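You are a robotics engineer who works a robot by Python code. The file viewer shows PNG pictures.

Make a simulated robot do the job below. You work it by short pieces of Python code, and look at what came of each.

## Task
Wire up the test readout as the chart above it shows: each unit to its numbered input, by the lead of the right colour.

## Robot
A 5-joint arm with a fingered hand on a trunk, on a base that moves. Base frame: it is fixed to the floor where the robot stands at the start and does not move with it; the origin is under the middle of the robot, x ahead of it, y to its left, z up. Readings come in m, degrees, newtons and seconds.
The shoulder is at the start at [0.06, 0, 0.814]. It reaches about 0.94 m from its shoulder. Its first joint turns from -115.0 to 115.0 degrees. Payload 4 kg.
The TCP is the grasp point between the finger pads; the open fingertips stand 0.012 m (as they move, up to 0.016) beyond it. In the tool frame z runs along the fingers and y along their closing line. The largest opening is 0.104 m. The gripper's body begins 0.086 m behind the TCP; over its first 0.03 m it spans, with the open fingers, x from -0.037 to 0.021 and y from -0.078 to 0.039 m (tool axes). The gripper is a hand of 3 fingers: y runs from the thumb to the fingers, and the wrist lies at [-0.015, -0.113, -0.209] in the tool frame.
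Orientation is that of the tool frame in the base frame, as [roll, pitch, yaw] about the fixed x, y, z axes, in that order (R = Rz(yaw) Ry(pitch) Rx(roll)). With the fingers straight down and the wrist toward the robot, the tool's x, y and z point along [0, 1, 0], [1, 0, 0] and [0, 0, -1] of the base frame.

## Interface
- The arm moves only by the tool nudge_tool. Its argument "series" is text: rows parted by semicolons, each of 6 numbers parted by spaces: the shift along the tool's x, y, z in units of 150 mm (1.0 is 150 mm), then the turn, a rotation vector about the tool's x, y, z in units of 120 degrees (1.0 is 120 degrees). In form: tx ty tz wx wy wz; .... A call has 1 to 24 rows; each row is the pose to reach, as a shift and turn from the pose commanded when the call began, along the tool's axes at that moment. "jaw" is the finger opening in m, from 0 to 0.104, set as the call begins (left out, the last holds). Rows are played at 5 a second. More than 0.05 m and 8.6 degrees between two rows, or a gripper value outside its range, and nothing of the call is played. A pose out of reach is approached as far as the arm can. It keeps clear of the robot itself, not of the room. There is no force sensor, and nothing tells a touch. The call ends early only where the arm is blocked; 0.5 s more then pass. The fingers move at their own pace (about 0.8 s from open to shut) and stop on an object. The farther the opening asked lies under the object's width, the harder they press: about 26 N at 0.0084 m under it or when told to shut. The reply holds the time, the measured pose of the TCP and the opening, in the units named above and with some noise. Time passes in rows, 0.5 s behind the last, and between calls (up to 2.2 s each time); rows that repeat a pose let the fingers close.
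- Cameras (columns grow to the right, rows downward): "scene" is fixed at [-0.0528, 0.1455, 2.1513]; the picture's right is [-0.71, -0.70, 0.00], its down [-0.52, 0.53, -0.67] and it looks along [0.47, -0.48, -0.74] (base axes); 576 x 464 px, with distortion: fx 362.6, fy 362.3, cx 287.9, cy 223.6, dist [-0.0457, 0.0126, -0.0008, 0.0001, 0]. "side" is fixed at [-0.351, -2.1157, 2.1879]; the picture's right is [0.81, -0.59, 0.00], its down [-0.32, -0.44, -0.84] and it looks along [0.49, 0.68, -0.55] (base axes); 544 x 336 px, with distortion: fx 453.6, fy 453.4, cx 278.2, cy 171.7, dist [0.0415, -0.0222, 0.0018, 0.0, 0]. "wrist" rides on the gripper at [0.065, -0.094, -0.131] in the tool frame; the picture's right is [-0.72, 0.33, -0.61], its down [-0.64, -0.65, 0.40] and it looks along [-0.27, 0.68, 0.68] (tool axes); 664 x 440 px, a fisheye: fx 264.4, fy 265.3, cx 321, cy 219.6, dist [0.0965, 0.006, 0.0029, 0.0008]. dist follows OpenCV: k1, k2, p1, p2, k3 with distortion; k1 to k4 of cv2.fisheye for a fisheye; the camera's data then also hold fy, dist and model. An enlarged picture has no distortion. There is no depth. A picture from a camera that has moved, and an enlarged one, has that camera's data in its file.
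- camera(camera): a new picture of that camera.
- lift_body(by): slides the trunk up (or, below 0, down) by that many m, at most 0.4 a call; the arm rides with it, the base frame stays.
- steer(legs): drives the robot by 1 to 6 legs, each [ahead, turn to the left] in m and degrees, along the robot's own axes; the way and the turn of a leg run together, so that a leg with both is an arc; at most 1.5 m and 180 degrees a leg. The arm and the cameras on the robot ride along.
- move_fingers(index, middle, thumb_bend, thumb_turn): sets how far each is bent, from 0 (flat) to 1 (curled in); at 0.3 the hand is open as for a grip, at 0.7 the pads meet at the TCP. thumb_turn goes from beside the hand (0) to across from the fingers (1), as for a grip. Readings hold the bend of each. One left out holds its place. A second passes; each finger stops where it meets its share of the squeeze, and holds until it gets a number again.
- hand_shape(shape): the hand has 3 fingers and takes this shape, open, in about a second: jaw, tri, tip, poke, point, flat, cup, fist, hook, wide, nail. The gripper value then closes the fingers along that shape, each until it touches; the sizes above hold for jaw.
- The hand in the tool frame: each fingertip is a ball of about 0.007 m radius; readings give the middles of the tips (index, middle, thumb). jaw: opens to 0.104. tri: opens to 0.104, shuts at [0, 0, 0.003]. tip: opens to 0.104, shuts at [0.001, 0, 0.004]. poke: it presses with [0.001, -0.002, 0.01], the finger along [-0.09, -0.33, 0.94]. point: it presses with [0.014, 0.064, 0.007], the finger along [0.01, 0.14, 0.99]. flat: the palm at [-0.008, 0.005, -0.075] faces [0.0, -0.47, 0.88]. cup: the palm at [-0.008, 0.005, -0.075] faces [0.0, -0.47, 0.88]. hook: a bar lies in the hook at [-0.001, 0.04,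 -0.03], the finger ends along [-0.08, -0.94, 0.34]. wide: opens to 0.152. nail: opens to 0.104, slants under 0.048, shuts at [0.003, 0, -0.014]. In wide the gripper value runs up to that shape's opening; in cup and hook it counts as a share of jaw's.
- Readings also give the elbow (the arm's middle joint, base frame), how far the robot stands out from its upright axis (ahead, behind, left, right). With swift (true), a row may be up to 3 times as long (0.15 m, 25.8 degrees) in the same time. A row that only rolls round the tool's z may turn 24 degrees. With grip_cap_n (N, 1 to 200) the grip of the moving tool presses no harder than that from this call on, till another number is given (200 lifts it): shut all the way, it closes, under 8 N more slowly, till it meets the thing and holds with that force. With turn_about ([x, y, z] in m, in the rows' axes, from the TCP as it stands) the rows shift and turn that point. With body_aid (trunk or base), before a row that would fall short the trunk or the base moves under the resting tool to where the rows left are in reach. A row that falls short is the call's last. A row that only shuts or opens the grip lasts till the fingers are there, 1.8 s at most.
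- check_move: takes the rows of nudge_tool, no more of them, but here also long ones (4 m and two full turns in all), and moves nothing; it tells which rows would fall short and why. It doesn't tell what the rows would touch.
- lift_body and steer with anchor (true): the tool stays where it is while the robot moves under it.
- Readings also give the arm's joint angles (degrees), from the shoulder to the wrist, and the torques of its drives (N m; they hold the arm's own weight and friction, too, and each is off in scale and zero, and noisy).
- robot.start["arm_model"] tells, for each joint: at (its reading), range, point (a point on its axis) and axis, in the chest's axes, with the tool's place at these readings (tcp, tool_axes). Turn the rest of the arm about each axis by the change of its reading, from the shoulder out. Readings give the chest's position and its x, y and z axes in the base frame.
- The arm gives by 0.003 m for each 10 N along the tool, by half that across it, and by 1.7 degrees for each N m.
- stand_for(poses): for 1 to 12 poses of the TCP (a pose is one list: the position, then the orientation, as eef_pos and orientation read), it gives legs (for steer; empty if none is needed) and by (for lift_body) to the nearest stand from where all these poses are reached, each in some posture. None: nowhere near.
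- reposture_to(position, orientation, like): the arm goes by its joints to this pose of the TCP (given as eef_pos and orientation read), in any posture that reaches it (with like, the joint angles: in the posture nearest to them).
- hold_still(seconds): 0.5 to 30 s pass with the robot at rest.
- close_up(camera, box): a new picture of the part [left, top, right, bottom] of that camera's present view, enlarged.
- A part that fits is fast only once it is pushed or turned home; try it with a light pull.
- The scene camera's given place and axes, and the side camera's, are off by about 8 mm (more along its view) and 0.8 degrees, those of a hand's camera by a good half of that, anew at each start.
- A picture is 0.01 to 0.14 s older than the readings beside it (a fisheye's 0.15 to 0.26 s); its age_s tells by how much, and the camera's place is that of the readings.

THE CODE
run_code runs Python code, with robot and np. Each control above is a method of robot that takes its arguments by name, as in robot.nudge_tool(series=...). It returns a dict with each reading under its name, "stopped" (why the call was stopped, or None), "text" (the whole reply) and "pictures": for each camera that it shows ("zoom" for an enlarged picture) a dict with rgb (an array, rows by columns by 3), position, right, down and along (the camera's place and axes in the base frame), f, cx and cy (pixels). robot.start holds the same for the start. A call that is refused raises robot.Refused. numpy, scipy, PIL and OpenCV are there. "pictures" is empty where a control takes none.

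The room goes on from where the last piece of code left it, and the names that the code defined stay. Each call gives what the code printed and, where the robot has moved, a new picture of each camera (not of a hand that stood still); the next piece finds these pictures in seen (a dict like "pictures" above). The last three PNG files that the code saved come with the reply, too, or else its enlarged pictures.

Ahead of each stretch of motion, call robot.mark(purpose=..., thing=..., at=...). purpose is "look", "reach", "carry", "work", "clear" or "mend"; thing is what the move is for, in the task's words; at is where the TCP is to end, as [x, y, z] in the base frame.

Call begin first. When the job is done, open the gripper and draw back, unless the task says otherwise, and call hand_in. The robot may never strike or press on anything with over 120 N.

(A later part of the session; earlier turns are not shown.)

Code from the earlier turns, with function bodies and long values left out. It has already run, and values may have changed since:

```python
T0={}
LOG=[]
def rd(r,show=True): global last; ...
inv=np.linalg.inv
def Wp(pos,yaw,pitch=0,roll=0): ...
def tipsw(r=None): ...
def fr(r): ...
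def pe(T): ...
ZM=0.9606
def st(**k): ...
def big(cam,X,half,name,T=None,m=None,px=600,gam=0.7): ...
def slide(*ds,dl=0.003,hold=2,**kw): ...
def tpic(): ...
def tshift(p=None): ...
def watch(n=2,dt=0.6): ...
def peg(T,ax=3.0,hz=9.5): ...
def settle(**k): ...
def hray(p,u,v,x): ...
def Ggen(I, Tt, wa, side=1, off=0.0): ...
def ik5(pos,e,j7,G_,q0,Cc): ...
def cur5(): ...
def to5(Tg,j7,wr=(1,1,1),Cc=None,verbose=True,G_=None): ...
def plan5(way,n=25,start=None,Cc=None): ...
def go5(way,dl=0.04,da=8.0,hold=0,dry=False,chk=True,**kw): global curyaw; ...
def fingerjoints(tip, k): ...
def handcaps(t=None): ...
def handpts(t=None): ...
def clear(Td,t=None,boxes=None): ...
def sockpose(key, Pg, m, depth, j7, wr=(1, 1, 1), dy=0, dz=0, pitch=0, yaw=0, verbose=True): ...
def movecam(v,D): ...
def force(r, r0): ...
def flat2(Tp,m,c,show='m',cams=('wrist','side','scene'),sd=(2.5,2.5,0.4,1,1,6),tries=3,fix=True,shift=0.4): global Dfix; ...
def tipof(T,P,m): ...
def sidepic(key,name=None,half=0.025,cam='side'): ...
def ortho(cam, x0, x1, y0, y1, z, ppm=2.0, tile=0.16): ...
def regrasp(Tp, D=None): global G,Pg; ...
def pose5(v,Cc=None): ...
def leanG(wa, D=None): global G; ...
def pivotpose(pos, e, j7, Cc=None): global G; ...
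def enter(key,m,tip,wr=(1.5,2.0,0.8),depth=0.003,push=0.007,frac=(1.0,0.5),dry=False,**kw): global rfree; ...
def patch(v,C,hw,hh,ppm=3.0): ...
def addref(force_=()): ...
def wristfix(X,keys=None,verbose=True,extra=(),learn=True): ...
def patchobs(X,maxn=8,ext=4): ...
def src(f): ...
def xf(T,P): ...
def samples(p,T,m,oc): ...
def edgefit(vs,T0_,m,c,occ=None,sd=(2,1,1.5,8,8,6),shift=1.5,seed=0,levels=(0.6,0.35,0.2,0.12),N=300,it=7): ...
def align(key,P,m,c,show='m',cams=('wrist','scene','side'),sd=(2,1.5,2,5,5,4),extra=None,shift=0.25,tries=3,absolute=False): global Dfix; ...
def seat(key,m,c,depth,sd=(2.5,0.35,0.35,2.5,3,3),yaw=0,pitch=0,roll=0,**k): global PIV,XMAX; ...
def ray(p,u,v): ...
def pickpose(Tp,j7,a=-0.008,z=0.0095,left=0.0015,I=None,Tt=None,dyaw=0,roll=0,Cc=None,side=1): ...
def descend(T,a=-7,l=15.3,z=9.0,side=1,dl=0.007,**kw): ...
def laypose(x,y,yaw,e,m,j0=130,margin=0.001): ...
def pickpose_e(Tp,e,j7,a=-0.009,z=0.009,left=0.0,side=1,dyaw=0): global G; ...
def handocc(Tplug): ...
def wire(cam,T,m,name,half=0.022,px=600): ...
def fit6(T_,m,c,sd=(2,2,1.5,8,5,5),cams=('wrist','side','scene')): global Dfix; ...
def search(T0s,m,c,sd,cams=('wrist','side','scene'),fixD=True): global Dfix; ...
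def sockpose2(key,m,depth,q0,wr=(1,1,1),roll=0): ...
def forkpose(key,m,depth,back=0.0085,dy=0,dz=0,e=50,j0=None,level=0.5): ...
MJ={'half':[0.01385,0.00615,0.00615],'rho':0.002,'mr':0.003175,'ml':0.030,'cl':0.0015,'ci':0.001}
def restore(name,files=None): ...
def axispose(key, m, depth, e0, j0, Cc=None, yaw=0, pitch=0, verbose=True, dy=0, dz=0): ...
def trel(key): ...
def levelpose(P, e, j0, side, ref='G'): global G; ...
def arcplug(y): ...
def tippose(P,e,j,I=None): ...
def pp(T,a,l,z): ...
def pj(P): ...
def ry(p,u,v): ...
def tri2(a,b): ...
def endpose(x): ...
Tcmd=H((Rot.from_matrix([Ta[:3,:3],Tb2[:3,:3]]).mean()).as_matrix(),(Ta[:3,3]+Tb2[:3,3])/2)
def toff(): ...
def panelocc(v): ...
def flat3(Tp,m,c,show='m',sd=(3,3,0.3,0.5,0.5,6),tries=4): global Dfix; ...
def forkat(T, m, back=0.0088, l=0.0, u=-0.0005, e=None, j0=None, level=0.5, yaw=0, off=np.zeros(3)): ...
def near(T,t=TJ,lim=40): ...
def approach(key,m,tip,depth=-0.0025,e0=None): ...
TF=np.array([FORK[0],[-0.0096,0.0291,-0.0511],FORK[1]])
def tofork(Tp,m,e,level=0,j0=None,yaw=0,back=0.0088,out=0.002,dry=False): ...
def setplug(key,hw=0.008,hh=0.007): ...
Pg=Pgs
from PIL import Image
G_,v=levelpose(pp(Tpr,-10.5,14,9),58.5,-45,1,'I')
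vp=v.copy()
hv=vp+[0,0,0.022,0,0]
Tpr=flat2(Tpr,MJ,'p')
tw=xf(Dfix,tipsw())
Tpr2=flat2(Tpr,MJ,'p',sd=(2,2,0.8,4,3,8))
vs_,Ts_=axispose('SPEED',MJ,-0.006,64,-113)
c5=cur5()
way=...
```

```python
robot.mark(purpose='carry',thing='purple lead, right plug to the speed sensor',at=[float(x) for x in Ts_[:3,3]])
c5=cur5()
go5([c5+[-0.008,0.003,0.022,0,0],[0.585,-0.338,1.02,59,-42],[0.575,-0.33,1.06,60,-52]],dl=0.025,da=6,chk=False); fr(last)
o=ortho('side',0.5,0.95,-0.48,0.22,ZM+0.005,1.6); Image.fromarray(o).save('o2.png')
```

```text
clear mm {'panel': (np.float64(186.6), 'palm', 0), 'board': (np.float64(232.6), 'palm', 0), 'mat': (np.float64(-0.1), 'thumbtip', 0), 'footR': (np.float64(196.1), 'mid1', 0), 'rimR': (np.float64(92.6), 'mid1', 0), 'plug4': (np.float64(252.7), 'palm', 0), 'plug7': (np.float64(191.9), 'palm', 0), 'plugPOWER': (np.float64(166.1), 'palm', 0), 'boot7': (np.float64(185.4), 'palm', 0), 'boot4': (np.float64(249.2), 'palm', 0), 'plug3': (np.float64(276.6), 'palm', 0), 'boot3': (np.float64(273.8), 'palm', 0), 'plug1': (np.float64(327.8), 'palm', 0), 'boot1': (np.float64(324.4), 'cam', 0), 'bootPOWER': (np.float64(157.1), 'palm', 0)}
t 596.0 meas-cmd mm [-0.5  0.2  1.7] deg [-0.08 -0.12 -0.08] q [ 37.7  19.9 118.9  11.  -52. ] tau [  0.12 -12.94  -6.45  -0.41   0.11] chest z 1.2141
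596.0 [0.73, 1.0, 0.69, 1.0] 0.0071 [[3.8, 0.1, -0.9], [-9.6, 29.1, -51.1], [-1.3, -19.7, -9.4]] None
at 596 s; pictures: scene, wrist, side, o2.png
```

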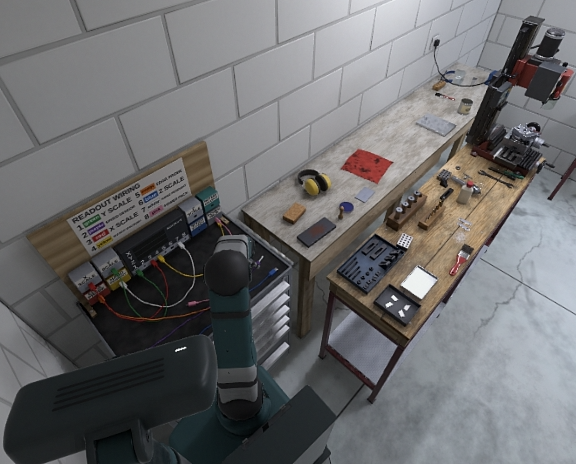

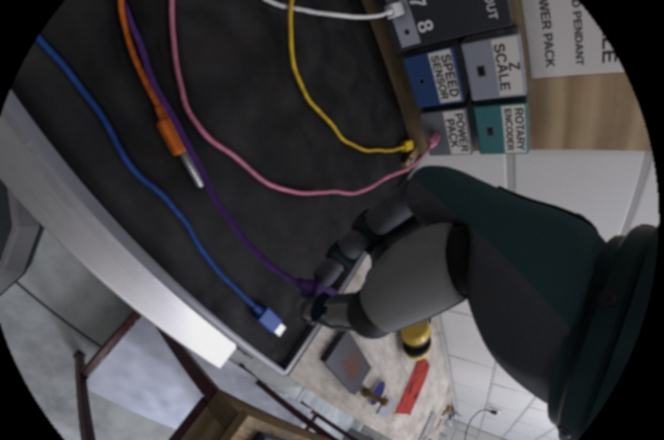

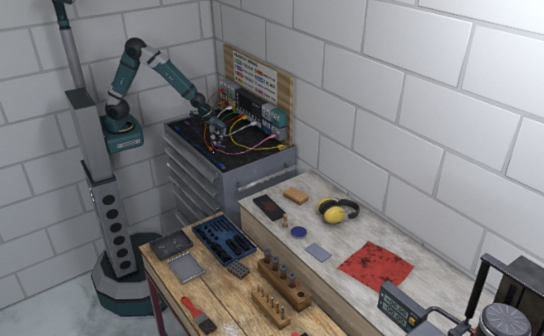

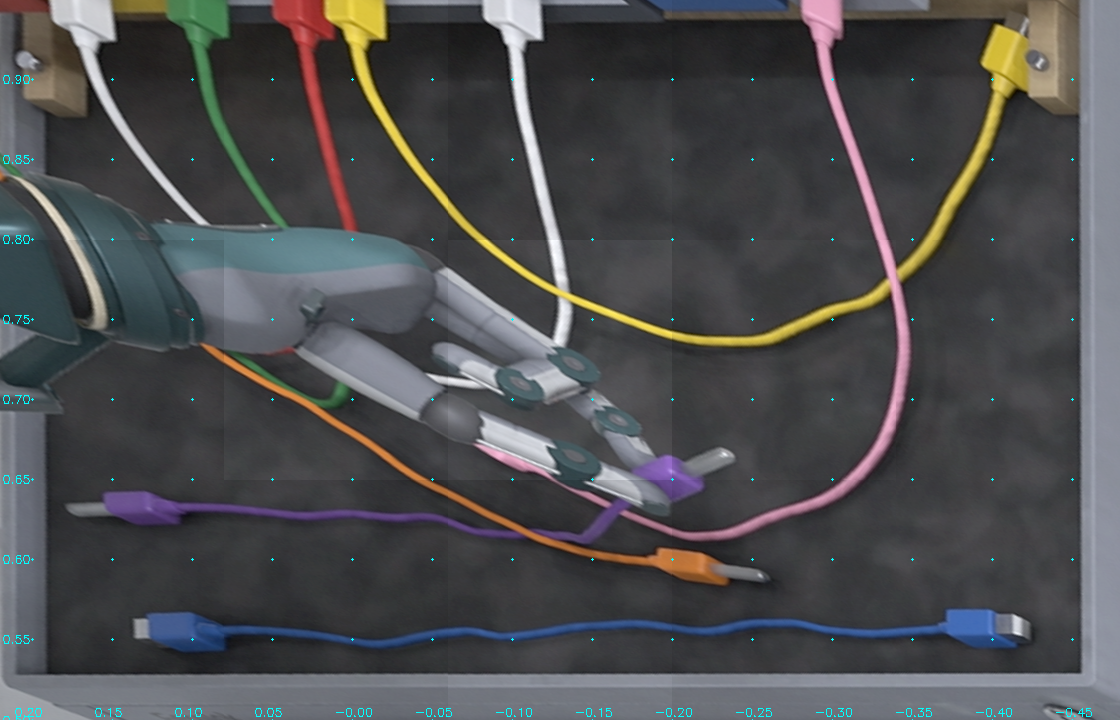

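```python
T,tip,P=align('SPEED',Pg,MJ,'p',cams=('wrist','side'),sd=(2,1.5,2,6,10,5))
print(pe(Pg)); Pg=P
vs_,Ts_=axispose('SPEED',MJ,-0.008,64,-113)
```

```text
no panel features seen
tip-socket mm [-304.6  -75.4   30.2] ypr [-76.1  -6.6  -7.7] score 99/254 in G [ 0.0093  0.0014 -0.0068 -1.9    -3.     -1.    ] others []
[ 0.0093  0.     -0.0045  0.      0.     -0.    ]
[   0.8319   -0.3034    1.0373   69.6897 -113.1267] q [  19.5   49.3   72.6   37.8 -113.1] plug [  0.   -0.  -33.4] err 0.0 {'panel': (40.2, 'mid1'), 'plug7': (28.4, 'mid1'), 'boot7': (26.7, 'mid1')}
at 596 s; pictures: m.png
```

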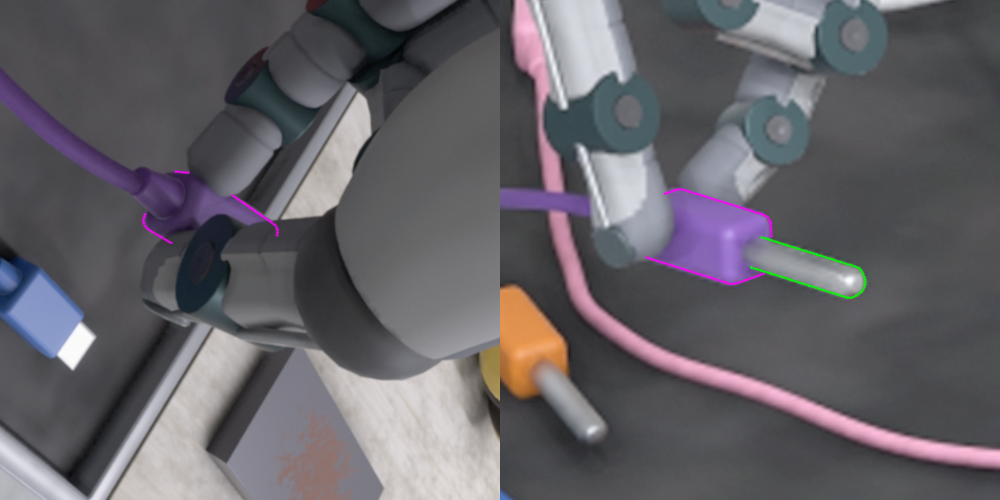

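```python
way=[[0.66,-0.315,1.075,63,-80],[0.76,-0.305,1.055,67,-106],vs_+[-0.018,0,0.002,0,0],vs_+[-0.004,0,0,0,0]]
go5(way,dl=0.025,da=6,hold=1); fr(last)
T,tip,P=align('SPEED',Pg,MJ,'p',cams=('wrist','side','scene'),sd=(2,1.5,2,6,10,5))
```

```text
clear mm {'panel': (np.float64(44.1), 'mid1', 99), 'board': (np.float64(90.1), 'mid1', 99), 'mat': (np.float64(58.6), 'idx2', 99), 'footR': (np.float64(126.6), 'thumbtip', 99), 'rimR': (np.float64(139.8), 'thumbtip', 0), 'plug4': (np.float64(95.1), 'palm', 99), 'plug7': (np.float64(31.2), 'mid1', 99), 'plugPOWER': (np.float64(68.9), 'thumbtip', 99), 'boot7': (np.float64(28.4), 'mid1', 99), 'boot4': (np.float64(96.5), 'palm', 99), 'plug3': (np.float64(122.2), 'palm', 99), 'boot3': (np.float64(124.3), 'palm', 99), 'plug1': (np.float64(180.0), 'palm', 99), 'boot1': (np.float64(182.8), 'palm', 99), 'bootPOWER': (np.float64(69.1), 'thumbtip', 99)}
t 599.9 meas-cmd mm [-0.   1.1  0.6] deg [ 0.16 -0.08 -0.32] q [  19.6   48.4   74.2   37.1 -112.8] tau [  0.   -21.77  -7.02  -0.39   0.01] chest z 1.2141
599.9 [0.73, 1.0, 0.69, 1.0] 0.0071 [[3.8, 0.1, -0.9], [-9.6, 29.1, -51.1], [-1.3, -19.7, -9.4]] None
wristfix [-2.88 -1.24  0.12 -0.12 -0.14 -0.24] Z(-0.7,-0.4) 5(-0.1,0.1) SPEED0(-0.0,0.0) Z1(0.4,0.2)
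tip-socket mm [-12.5   1.4   0.4] ypr [  0.7   1.8 -35.5] score 96/251 in G [ 0.0117  0.0016 -0.0052  0.3    -2.     -3.3   ] others []
at 600 s; pictures: scene, wrist, side, m.png
```

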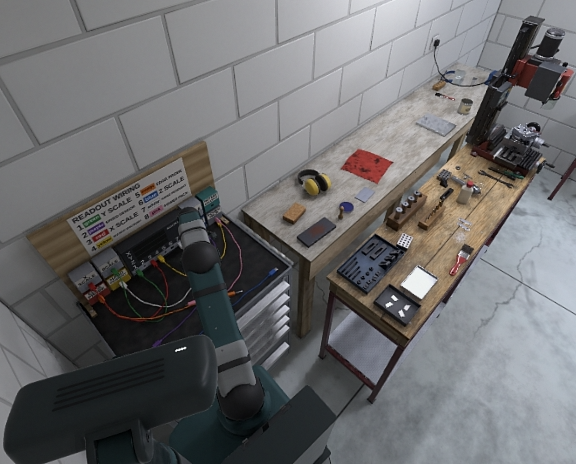

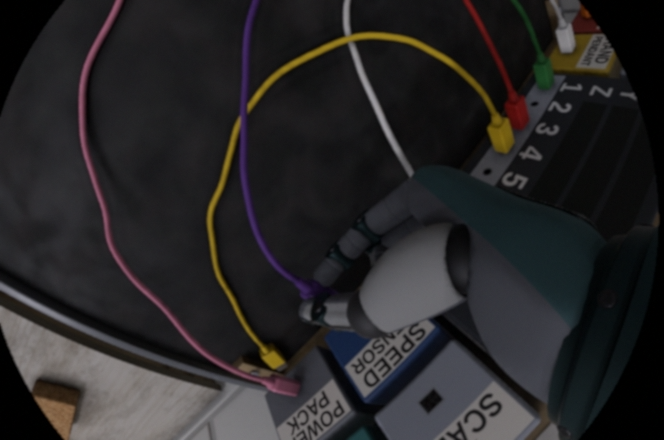

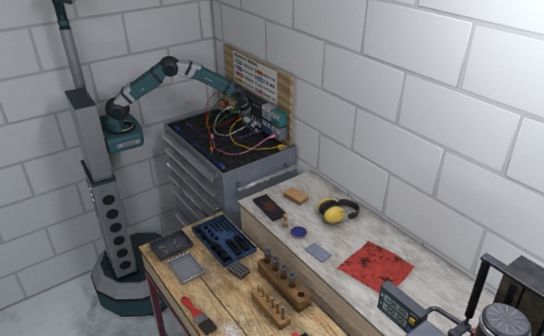

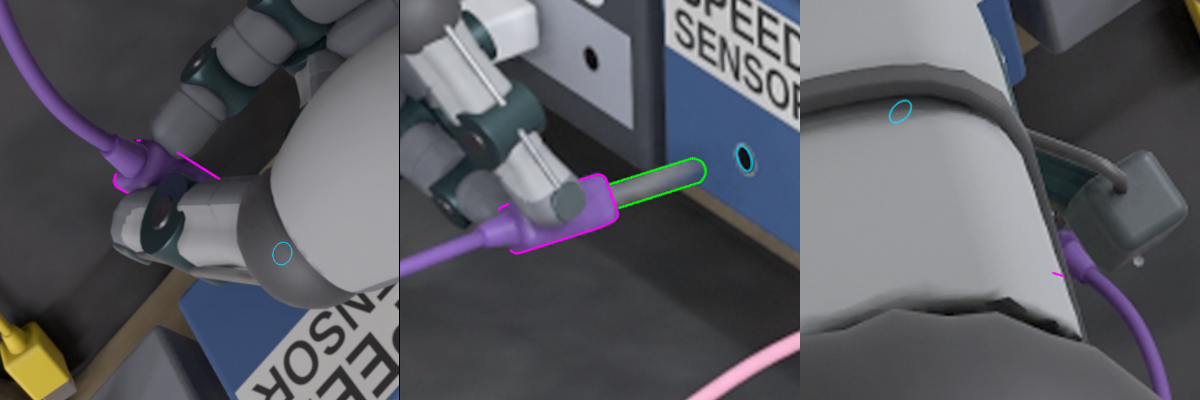

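```python
Pg=P
approach('SPEED',MJ,tip,depth=-0.0025)
T,tip,P=align('SPEED',Pg,MJ,'p',cams=('wrist','side','scene'),sd=(1.5,1.2,1.5,4,5,4),tries=4)
q=big('side',T0['SPEED']+[-0.012,0,0],0.022,'b1')
```

```text
[   0.8378   -0.3035    1.0349   67.7546 -111.4147] q [  19.3   49.5   73.    35.2 -111.4] plug [ -0.    0.  -35.8] err 0.0 {'panel': (33.3, 'mid1'), 'plug7': (22.5, 'mid1'), 'boot7': (22.6, 'mid1')}
cmd-true [ 3.   0.6 -0.9]
clear mm {'panel': (np.float64(33.3), 'mid1', 24), 'board': (np.float64(79.3), 'mid1', 24), 'mat': (np.float64(56.1), 'idx2', 24), 'footR': (np.float64(122.8), 'thumbtip', 24), 'rimR': (np.float64(147.0), 'thumbtip', 24), 'plug4': (np.float64(90.2), 'palm', 24), 'plug7': (np.float64(22.5), 'mid1', 24), 'plugPOWER': (np.float64(64.8), 'thumbtip', 24), 'boot7': (np.float64(22.6), 'mid1', 24), 'boot4': (np.float64(92.4), 'palm', 24), 'plug3': (np.float64(118.1), 'palm', 24), 'boot3': (np.float64(120.9), 'palm', 24), 'plug1': (np.float64(177.0), 'palm', 24), 'boot1': (np.float64(180.3), 'palm', 24), 'bootPOWER': (np.float64(66.3), 'thumbtip', 24)}
t 601.0 meas-cmd mm [-0.5  0.2  1.1] deg [-0.    0.23  0.11] q [  19.4   49.3   73.    35.6 -111.6] tau [ -0.17 -21.21  -7.29  -0.38   0.01] chest z 1.2141
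601.0 [0.73, 1.0, 0.69, 1.0] 0.0071 [[3.8, 0.1, -0.9], [-9.6, 29.1, -51.1], [-0.8, -18.9, -9.2]] None
wristfix [-1.7  -0.3   0.03 -0.02 -0.04 -0.14] Z(-0.5,-0.5) 5(-0.1,-0.1) SPEED0(0.0,0.1) POWER1(0.0,0.0) POWER0(-0.2,-0.4) Z1(0.7,0.2) d5(-0.0,0.1)
tip-socket mm [-2.8 -0.6  0.2] ypr [ -0.6   0.5 -36.3] score 85/245 in G [ 0.0106  0.0009 -0.0052  0.     -1.4    -3.7   ] others []
at 601 s; pictures: scene, wrist, side, m.png, b1.png
```

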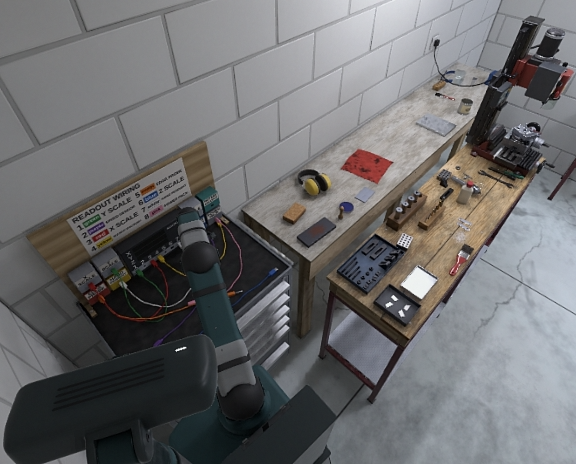

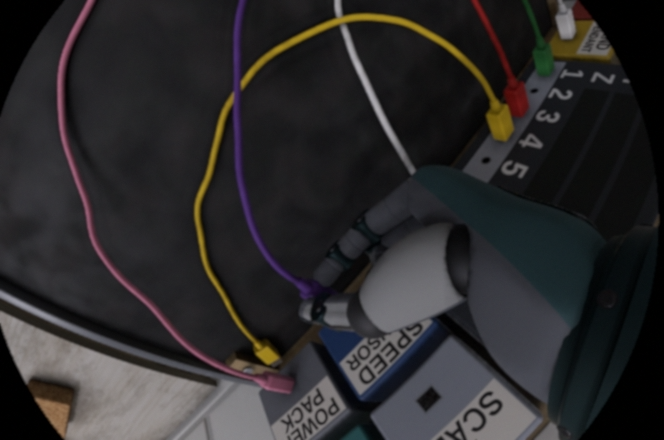

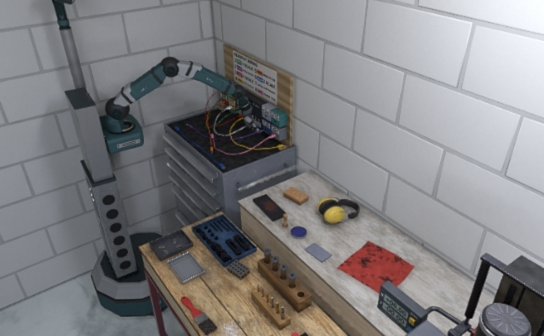

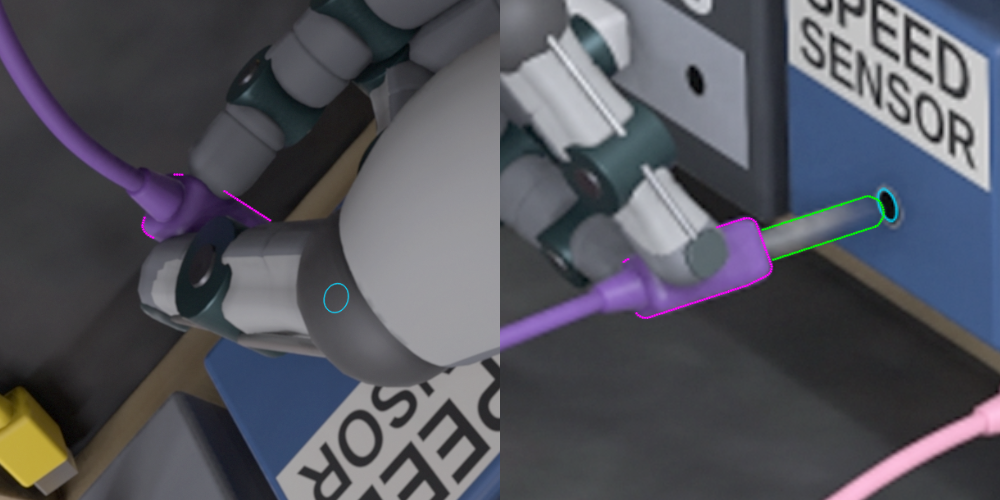

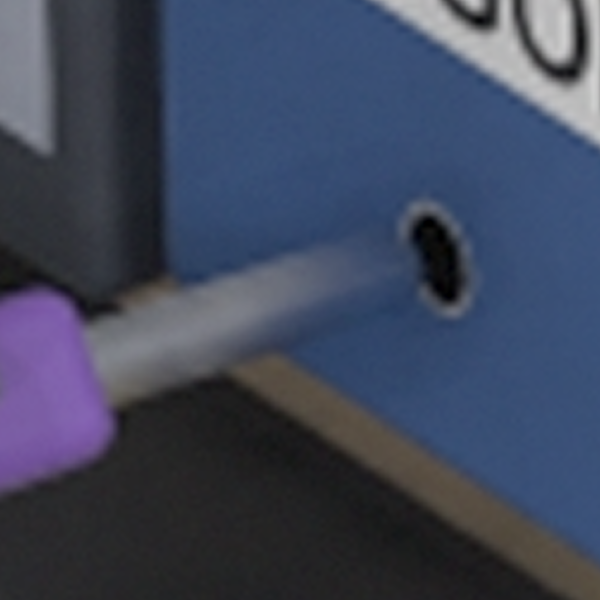

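```python
Pg=P; rfree=last
robot.mark(purpose='work',thing='purple plug into the speed sensor',at=[float(x) for x in Tcmd[:3,3]+[0.02,0,0]])
slide([0.0105,0.0003,0],dl=0.003,hold=1); fr(last); print('F',force(last,rfree))
T,tip,P=align('SPEED',Pg,MJ,'p',cams=('wrist','side'),sd=(2.5,1.2,1.5,4,5,4),tries=3)
```

```text
t 602.4 meas-cmd mm [-1.4  1.6  1.7] deg [0.18 0.22 0.18] q [  19.    51.1   69.9   37.1 -111.3] tau [ -0.56 -21.51  -7.9   -0.42   0.04] chest z 1.2141
602.4 [0.73, 1.0, 0.69, 1.0] 0.0071 [[3.8, 0.1, -0.9], [-9.6, 29.1, -51.1], [-2.2, -19.4, -9.0]] None
F [ 0.  -0.6 -1.1]
wristfix [-3.12 -1.23 -0.48 -0.11 -0.05 -0.34] Z(-1.0,-0.6) 5(-0.0,-0.1) SPEED0(-0.0,0.1) Z1(0.6,0.1) d5(-0.0,0.2)
tip-socket mm [ 7.4  0.8 -0.8] ypr [  0.6   0.8 -36.3] score 66/245 in G [ 0.0126  0.001  -0.006   1.3    -1.9    -3.8   ] others []
at 602 s; pictures: scene, wrist, side, m.png
```

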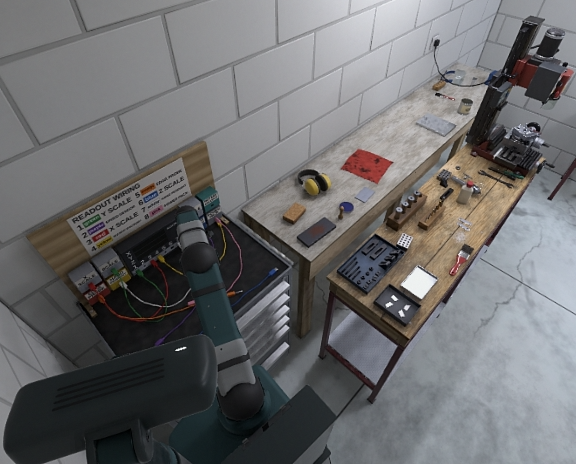

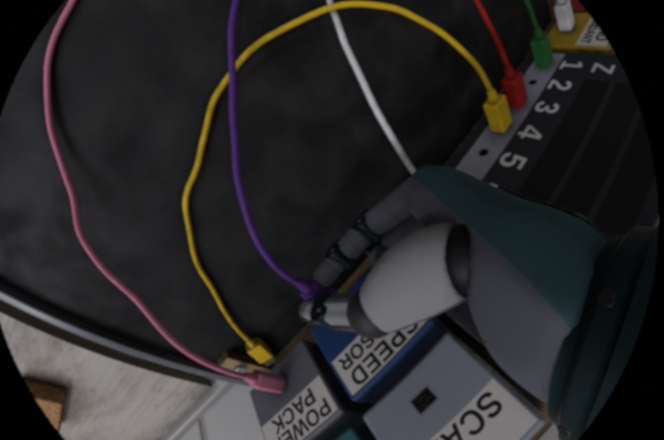

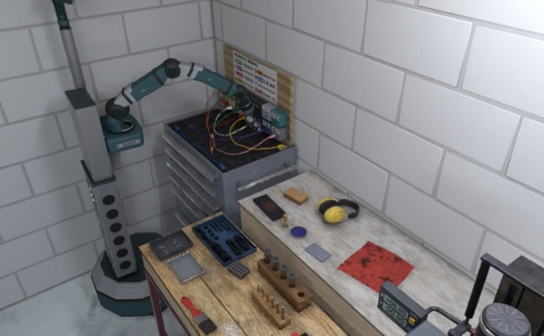

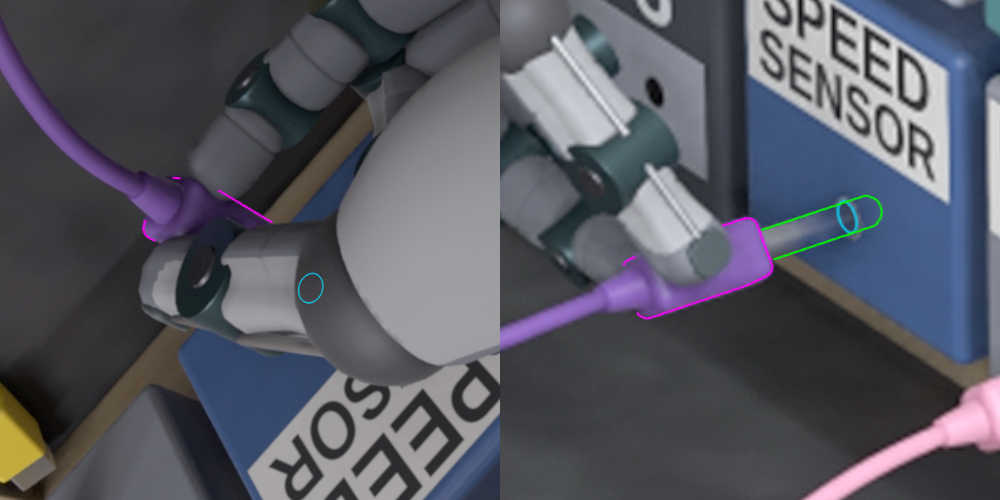

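```python
slide([0.0115,-0.0005,0],dl=0.003,hold=1); fr(last); print('F',force(last,rfree))
T,tip,P=seat('SPEED',MJ,'p',0.017,roll=-36,cams=('wrist','side'))
Th=Wp(T0['SPEED']+[-MJ['half'][0],0,0],0,0,-36)
for e in (48,54,60,66):
    for j0 in (-105,85):
        v=forkat(Th,MJ,e=e,j0=j0,level=0); print(e,np.round(v,4),near(pose5(v),TF,25))
```

```text
t 603.6 meas-cmd mm [-2.8  0.6  0.4] deg [0.18 0.02 0.18] q [  18.7   52.8   66.8   38.3 -110.8] tau [ -0.86 -23.33  -9.06  -1.34  -0.15] chest z 1.2141
603.6 [0.73, 1.0, 0.67, 1.0] 0.0068 [[2.9, 2.1, -0.0], [-9.6, 29.1, -51.1], [-1.2, -17.4, -8.2]] None
F [-3.7  0.8 -1.6]
wristfix [-2.46  0.2   0.95 -0.06 -0.11  0.03] Z(-0.6,-0.4) 6(-0.8,0.6) 5(0.1,-0.2) SPEED0(0.0,0.0) POWER1(0.0,0.1) POWER0(-0.1,-0.3) Z1(0.8,0.1) d5(0.1,0.0)
tip-socket mm [17.6 -0.3  0.1] ypr [ -1.5  -0.9 -37. ] score 49/172 in G [ 0.012   0.0019 -0.0063 -1.5    -1.8    -4.5   ] others []
 tips in plug frame [[-11.1, 10.0, 6.3], [-15.3, 8.3, 65.2], [-10.9, -11.5, 4.8]] (np.float64(14.2), 'mid1', 0)
fork tips in plug frame [[-22.6, 7.9, -0.1], [-22.7, -7.3, -0.7]] j7 -109
48 [   0.8556   -0.3076    1.032    48.     -109.    ] {'panel': (14.6, 'mid1'), 'plug7': (8.6, 'mid1'), 'boot7': (7.7, 'palm')}
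fork tips in plug frame [[-22.7, -6.6, -3.6], [-22.6, 7.2, 2.8]] j7 79
48 [ 0.8554 -0.3029  1.0299 48.     79.    ] {}
fork tips in plug frame [[-22.5, 7.8, 0.5], [-22.8, -7.3, -1.3]] j7 -105
54 [   0.8557   -0.3077    1.0319   54.     -105.    ] {'panel': (11.9, 'mid1'), 'plug7': (12.3, 'idx1'), 'boot7': (10.1, 'idx1')}
fork tips in plug frame [[-22.8, -6.3, -4.1], [-22.5, 6.9, 3.3]] j7 81
54 [ 0.8555 -0.3029  1.0301 54.     81.    ] {}
fork tips in plug frame [[-22.6, 7.8, 0.9], [-22.7, -7.2, -1.7]] j7 -103
60 [   0.8558   -0.3078    1.0318   60.     -103.    ] {'panel': (10.1, 'mid1'), 'plug7': (13.0, 'idx1'), 'boot7': (14.2, 'idx1')}
fork tips in plug frame [[-22.7, -6.1, -4.5], [-22.6, 6.7, 3.6]] j7 81
60 [ 0.8556 -0.303   1.0303 60.     81.    ] {}
fork tips in plug frame [[-22.7, 7.7, 1.3], [-22.6, -7.1, -2.2]] j7 -101
66 [   0.8559   -0.308     1.0317   66.     -101.    ] {'panel': (8.1, 'mid1'), 'plug7': (14.9, 'idx1'), 'boot7': (19.1, 'idx1')}
fork tips in plug frame [[-22.7, -5.9, -4.8], [-22.6, 6.5, 4.0]] j7 81
66 [ 0.8556 -0.303   1.0305 66.     81.    ] {}
at 604 s; pictures: scene, wrist, side, m.png
```

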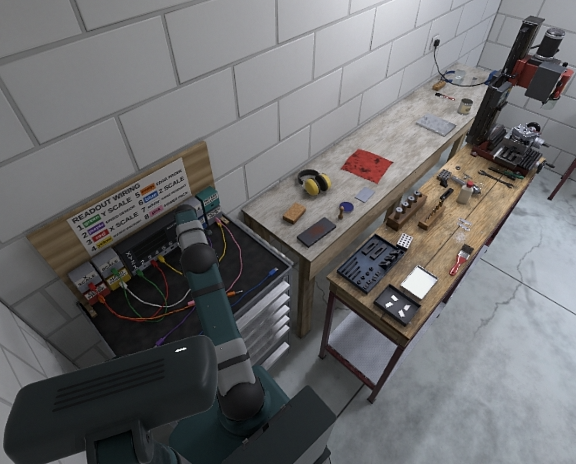

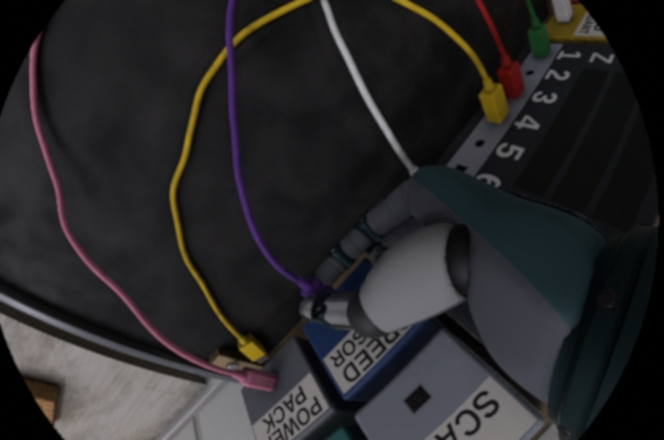

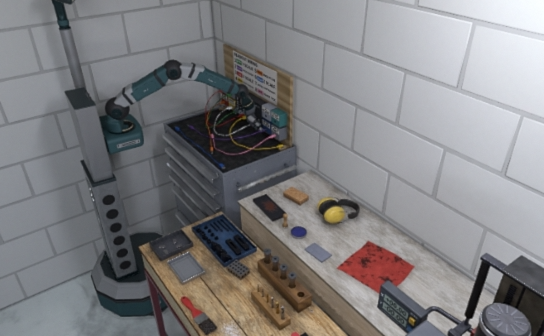

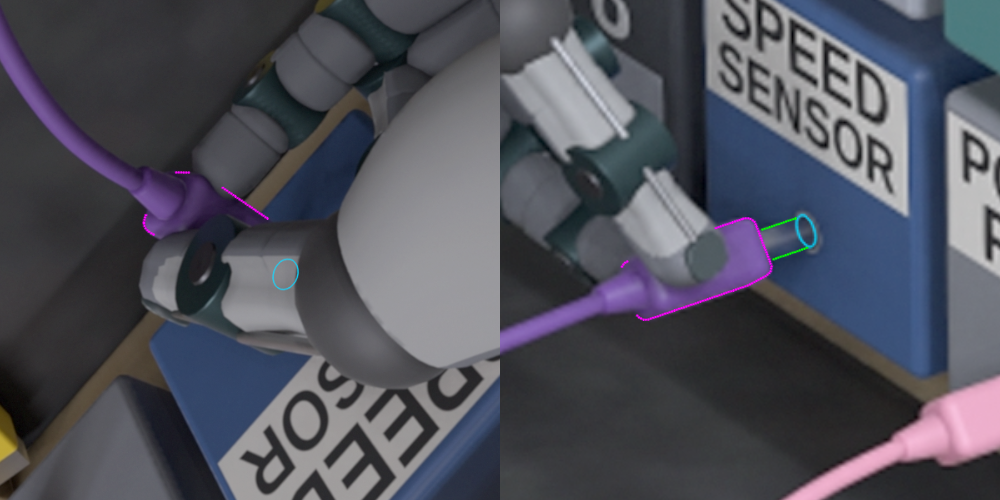

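```python
st(index=0.70,thumb_bend=0.53)
T,tip,P=seat('SPEED',MJ,'p',0.017,roll=-36,cams=('wrist','side'))
trel('SPEED'); print(toff()*1000)
way=tofork(T,MJ,55,level=0,j0=-105,dry=True)
```

```text
604.9 [0.7, 1.0, 0.55, 1.0] 0.0234 [[4.9, 2.7, 7.7], [-9.6, 29.1, -51.1], [-0.8, -25.9, -16.3]] None
    [ -0.34 -22.23  -7.15  -0.34   0.03]
wristfix [-1.01 -0.45 -0.4   0.01 -0.09 -0.08] Z(-0.7,-0.7) 6(-1.0,0.7) 5(0.1,-0.2) POWER1(0.1,0.1) POWER0(-0.2,-0.3) Z1(0.9,0.2) d5(0.0,0.0)
tip-socket mm [17.7 -0.1  0.1] ypr [ -0.   -0.7 -38.6] score 70/237 in G [ 0.0086  0.0005 -0.0051  0.1    -2.3    -6.4   ] others []
 tips in plug frame [[-6.7, 16.1, -1.0], [-11.1, 8.1, 64.4], [-11.5, -20.8, 5.5]] (np.float64(12.2), 'mid1', 0)
tips rel. socket [[-32.7, 11.9, -11.3], [-37.8, 46.5, 44.6], [-37.9, -12.9, 16.6]]
[-1.6977  0.3392 -0.3442]
fork tips in plug frame [[-22.6, 7.5, 1.3], [-22.7, -7.5, -1.3]] j7 -105
[[-8.7, 18.1, -0.6], [-13.4, -18.8, 5.8]]
[[-11.8, 16.7, -3.4], [-20.8, -19.3, 3.6]]
[[-17.0, 13.2, -6.2], [-30.3, -21.4, 1.0]]
{'panel': (14.8, 'mid1'), 'plug7': (14.3, 'palm'), 'boot7': (11.4, 'idx1')}
at 605 s; pictures: scene, wrist, side, m.png
```

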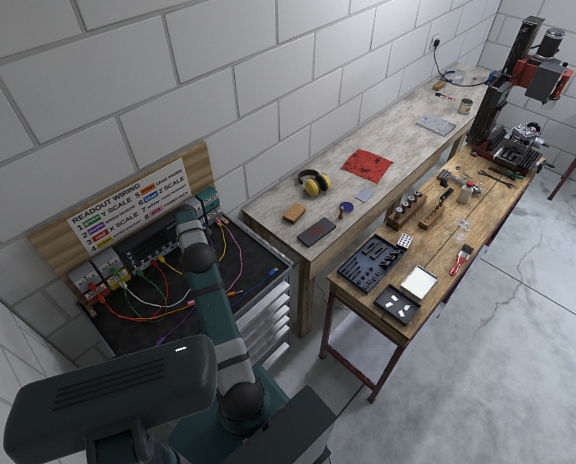

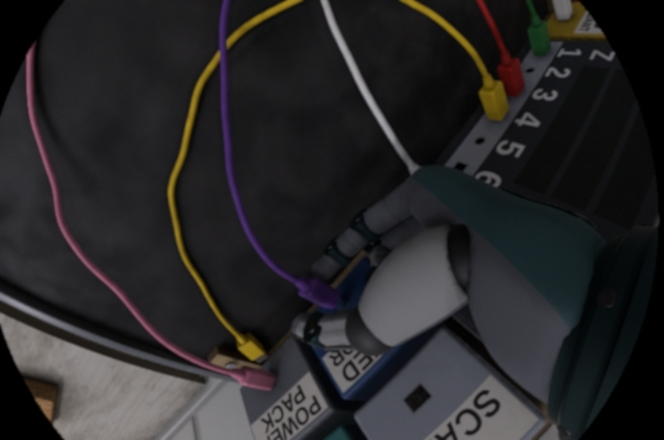

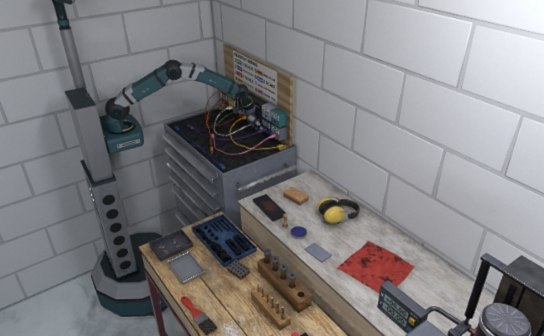

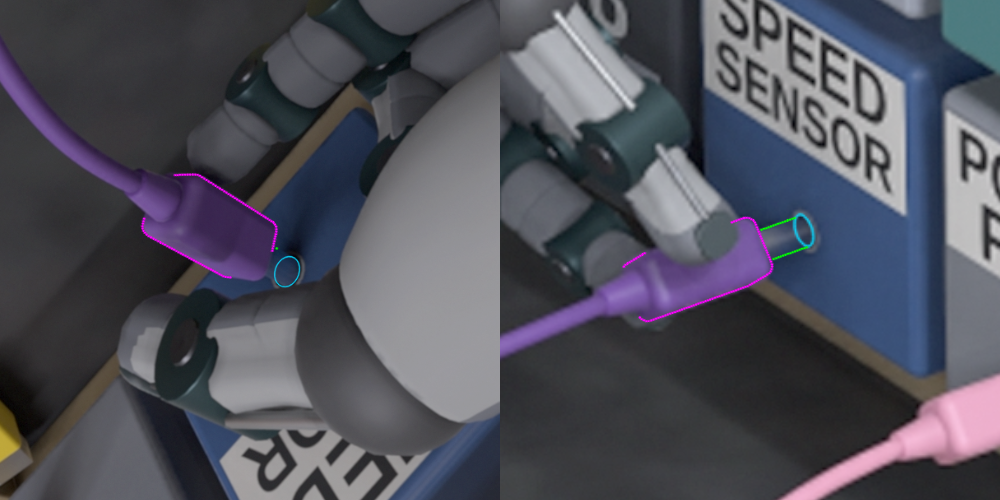

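```python
tofork(T,MJ,55,level=0,j0=-105)
rfree=last
T,tip,P=seat('SPEED',MJ,'p',0.0177,roll=-38,cams=('wrist','side'))
trel('SPEED')
```

```text
fork tips in plug frame [[-22.6, 7.5, 1.3], [-22.7, -7.5, -1.3]] j7 -105
[[-8.7, 18.1, -0.6], [-13.4, -18.8, 5.8]]
[[-11.8, 16.7, -3.4], [-20.8, -19.3, 3.6]]
[[-17.0, 13.2, -6.2], [-30.3, -21.4, 1.0]]
{'panel': (14.8, 'mid1'), 'plug7': (14.3, 'palm'), 'boot7': (11.4, 'idx1')}
clear mm {'panel': (np.float64(11.4), 'mid1', 0), 'board': (np.float64(57.4), 'mid1', 0), 'mat': (np.float64(49.1), 'idxtip', 59), 'footR': (np.float64(117.0), 'thumbtip', 74), 'rimR': (np.float64(140.7), 'thumbtip', 74), 'plug4': (np.float64(83.7), 'palm', 28), 'plug7': (np.float64(13.8), 'idx1', 2), 'plugPOWER': (np.float64(55.9), 'thumbtip', 0), 'boot7': (np.float64(13.0), 'idx1', 31), 'boot4': (np.float64(87.5), 'palm', 33), 'plug3': (np.float64(112.8), 'palm', 25), 'boot3': (np.float64(116.8), 'palm', 31), 'plug1': (np.float64(172.8), 'palm', 20), 'boot1': (np.float64(177.0), 'palm', 26), 'bootPOWER': (np.float64(58.4), 'thumbtip', 74)}
t 606.4 meas-cmd mm [-0.2  0.6  1.2] deg [-0.02  0.04  0.16] q [  19.5   46.5   83.    15.6 -105.1] tau [ -0.26 -20.24  -7.21  -0.72   0.05] chest z 1.2141
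607.7 [0.73, 1.0, 0.65, 1.0] 0.0 [[5.8, 1.0, 0.1], [-9.6, 29.1, -51.1], [0.5, -12.2, -5.2]] None
    [ -2.07 -20.54  -7.51  -0.82   0.03]
wristfix [-1.27 -0.07 -0.9  -0.04 -0.01 -0.12] Z(-0.1,0.3) 6(0.1,0.2) 5(-0.6,-0.1) SPEED0(-0.0,-0.1) POWER1(-0.0,-0.1) POWER0(-0.3,-0.3) Z1(0.8,0.1) Z0(-0.1,-0.6) d6(-0.0,-0.0) d5(0.1,0.1)
tip-socket mm [17.7 -0.3 -0.2] ypr [ -1.2   0.2 -38.4] score 48/169 in G [ 0.0213  0.0098 -0.0028 11.4     6.3    -3.1   ] others []
 tips in plug frame [[-21.9, 7.1, -1.9], [-31.1, 7.9, 57.8], [-22.9, -8.1, -2.1]] (np.float64(22.6), 'mid1', 0)
tips rel. socket [[-48.0, 5.4, -5.8], [-56.3, 43.3, 40.5], [-49.1, -6.6, 3.5]]
at 608 s; pictures: scene, wrist, side, m.png
```

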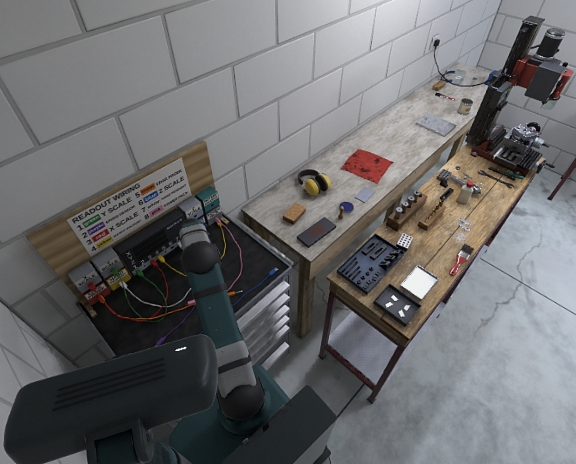

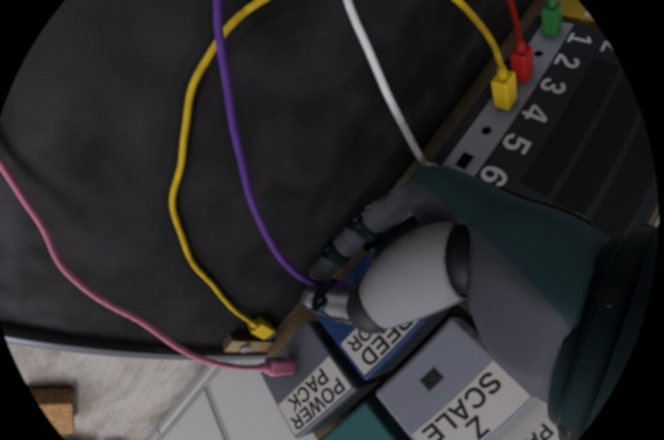

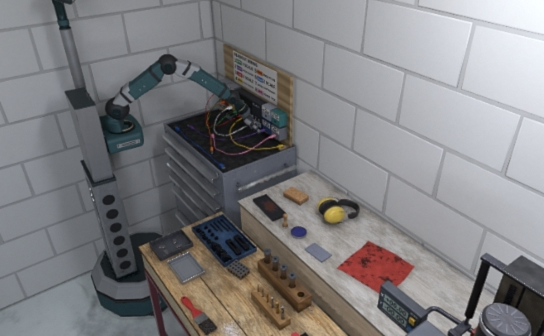

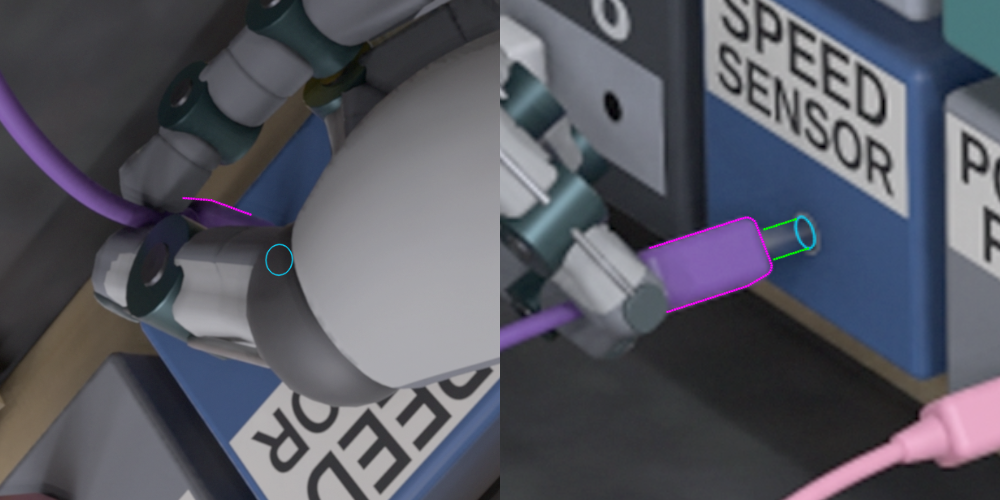

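```python
rfree=LOG[-2]
slide([0.002,0.0011,0.0013],[0.009,0,0],dl=0.003,hold=1); fr(last); print('F',force(last,rfree))
T,tip,P=seat('SPEED',MJ,'p',0.022,roll=-38,cams=('wrist','side'),sd=(4,0.35,0.35,2.5,3,3))
trel('SPEED')
```

```text
t 608.9 meas-cmd mm [-7.5 -0.9 -1.4] deg [0.52 0.38 0.09] q [  19.2   47.6   81.1   16.9 -104.7] tau [ -7.09 -27.8  -14.52  -4.29  -0.55] chest z 1.2138
608.9 [0.74, 1.0, 0.7, 1.0] 0.0016 [[6.2, -0.3, -3.0], [-9.6, 29.1, -51.1], [0.1, -16.4, -5.8]] None
F [-16.5  -2.2  -6. ]
wristfix [-1.77 -0.13 -0.68  0.06 -0.07 -0.07] Z(-0.1,0.2) 6(-0.0,0.2) 5(-0.6,-0.2) SPEED0(-0.1,0.0) POWER1(0.0,-0.2) POWER0(-0.3,-0.5) Z1(0.6,-0.0) d6(-0.0,0.0) d5(0.2,0.1)
tip-socket mm [19.  -0.2 -0.3] ypr [ -0.7   0.8 -38. ] score 41/152 in G [ 0.02    0.0069 -0.0008 12.      6.3    -3.2   ] others []
 tips in plug frame [[-22.0, 8.0, -1.8], [-28.8, 10.7, 56.3], [-21.6, -9.1, -5.1]] (np.float64(18.6), 'mid1', 0)
tips rel. socket [[-46.8, 5.8, -5.7], [-52.6, 43.7, 38.5], [-46.6, -9.8, 2.2]]
at 609 s; pictures: scene, wrist, side, m.png
```

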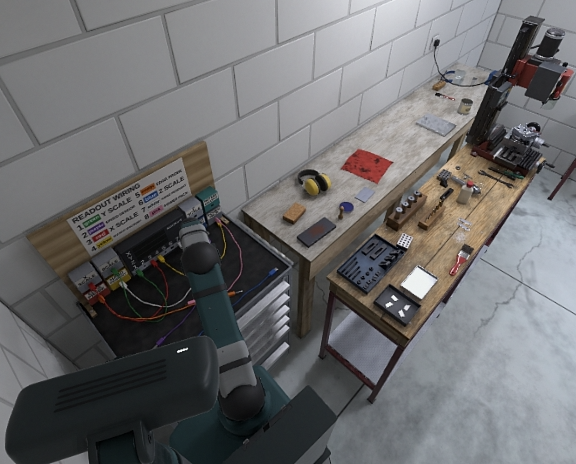

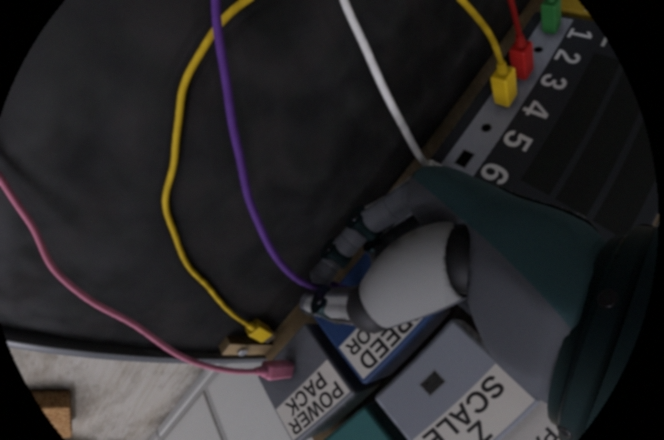

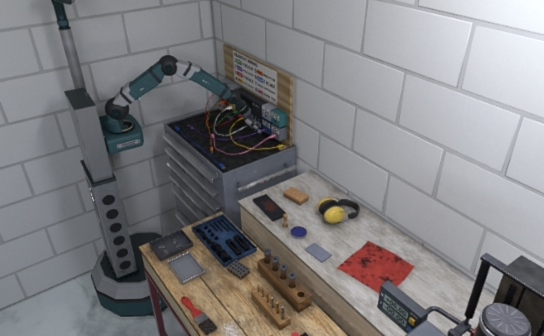

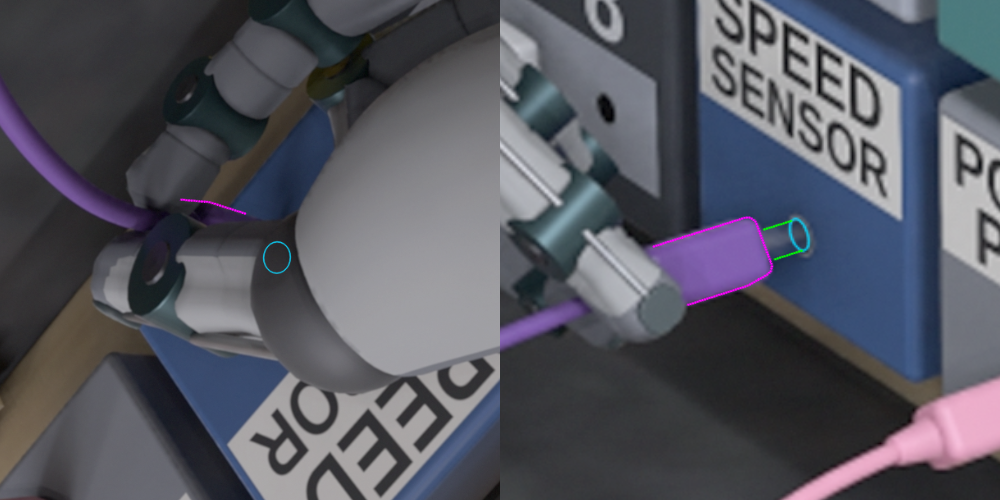

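```python
slide([0.005,-0.0003,-0.001],dl=0.002,hold=1); fr(last); print('F',force(last,rfree))
T,tip,P=seat('SPEED',MJ,'p',0.024,roll=-38,cams=('wrist','side'),sd=(4,0.35,0.35,2.5,3,3))
trel('SPEED')
```

```text
t 609.8 meas-cmd mm [-5.1  0.1 -0.7] deg [ 0.5   0.19 -0.01] q [  19.    48.5   79.5   17.4 -104.4] tau [ -5.85 -25.4  -12.91  -3.3   -0.36] chest z 1.2138
609.8 [0.74, 1.0, 0.7, 1.0] 0.0016 [[5.8, 0.1, -3.8], [-9.6, 29.1, -51.1], [0.1, -16.4, -5.8]] None
F [-12.4  -2.4  -4.4]
wristfix [-2.81  0.79 -0.28 -0.03 -0.11 -0.  ] Z(-0.7,-0.6) 6(-0.0,0.2) 5(-0.4,-0.2) SPEED0(0.0,0.1) POWER1(0.0,0.0) POWER0(-0.2,-0.3) Z1(0.8,0.1) d6(0.0,-0.0) d5(0.2,0.1)
tip-socket mm [26.1 -0.2  0.1] ypr [ -0.6  -0.8 -38.4] score 28/128 in G [ 0.0207  0.0062 -0.0026 11.3     5.2    -3.6   ] others []
 tips in plug frame [[-22.9, 8.3, 1.4], [-28.6, 10.7, 58.6], [-22.4, -8.7, -3.0]] (np.float64(11.2), 'mid1', 0)
tips rel. socket [[-40.5, 7.9, -4.8], [-46.4, 45.4, 38.5], [-40.2, -8.2, 2.3]]
at 610 s; pictures: scene, wrist, side, m.png
```

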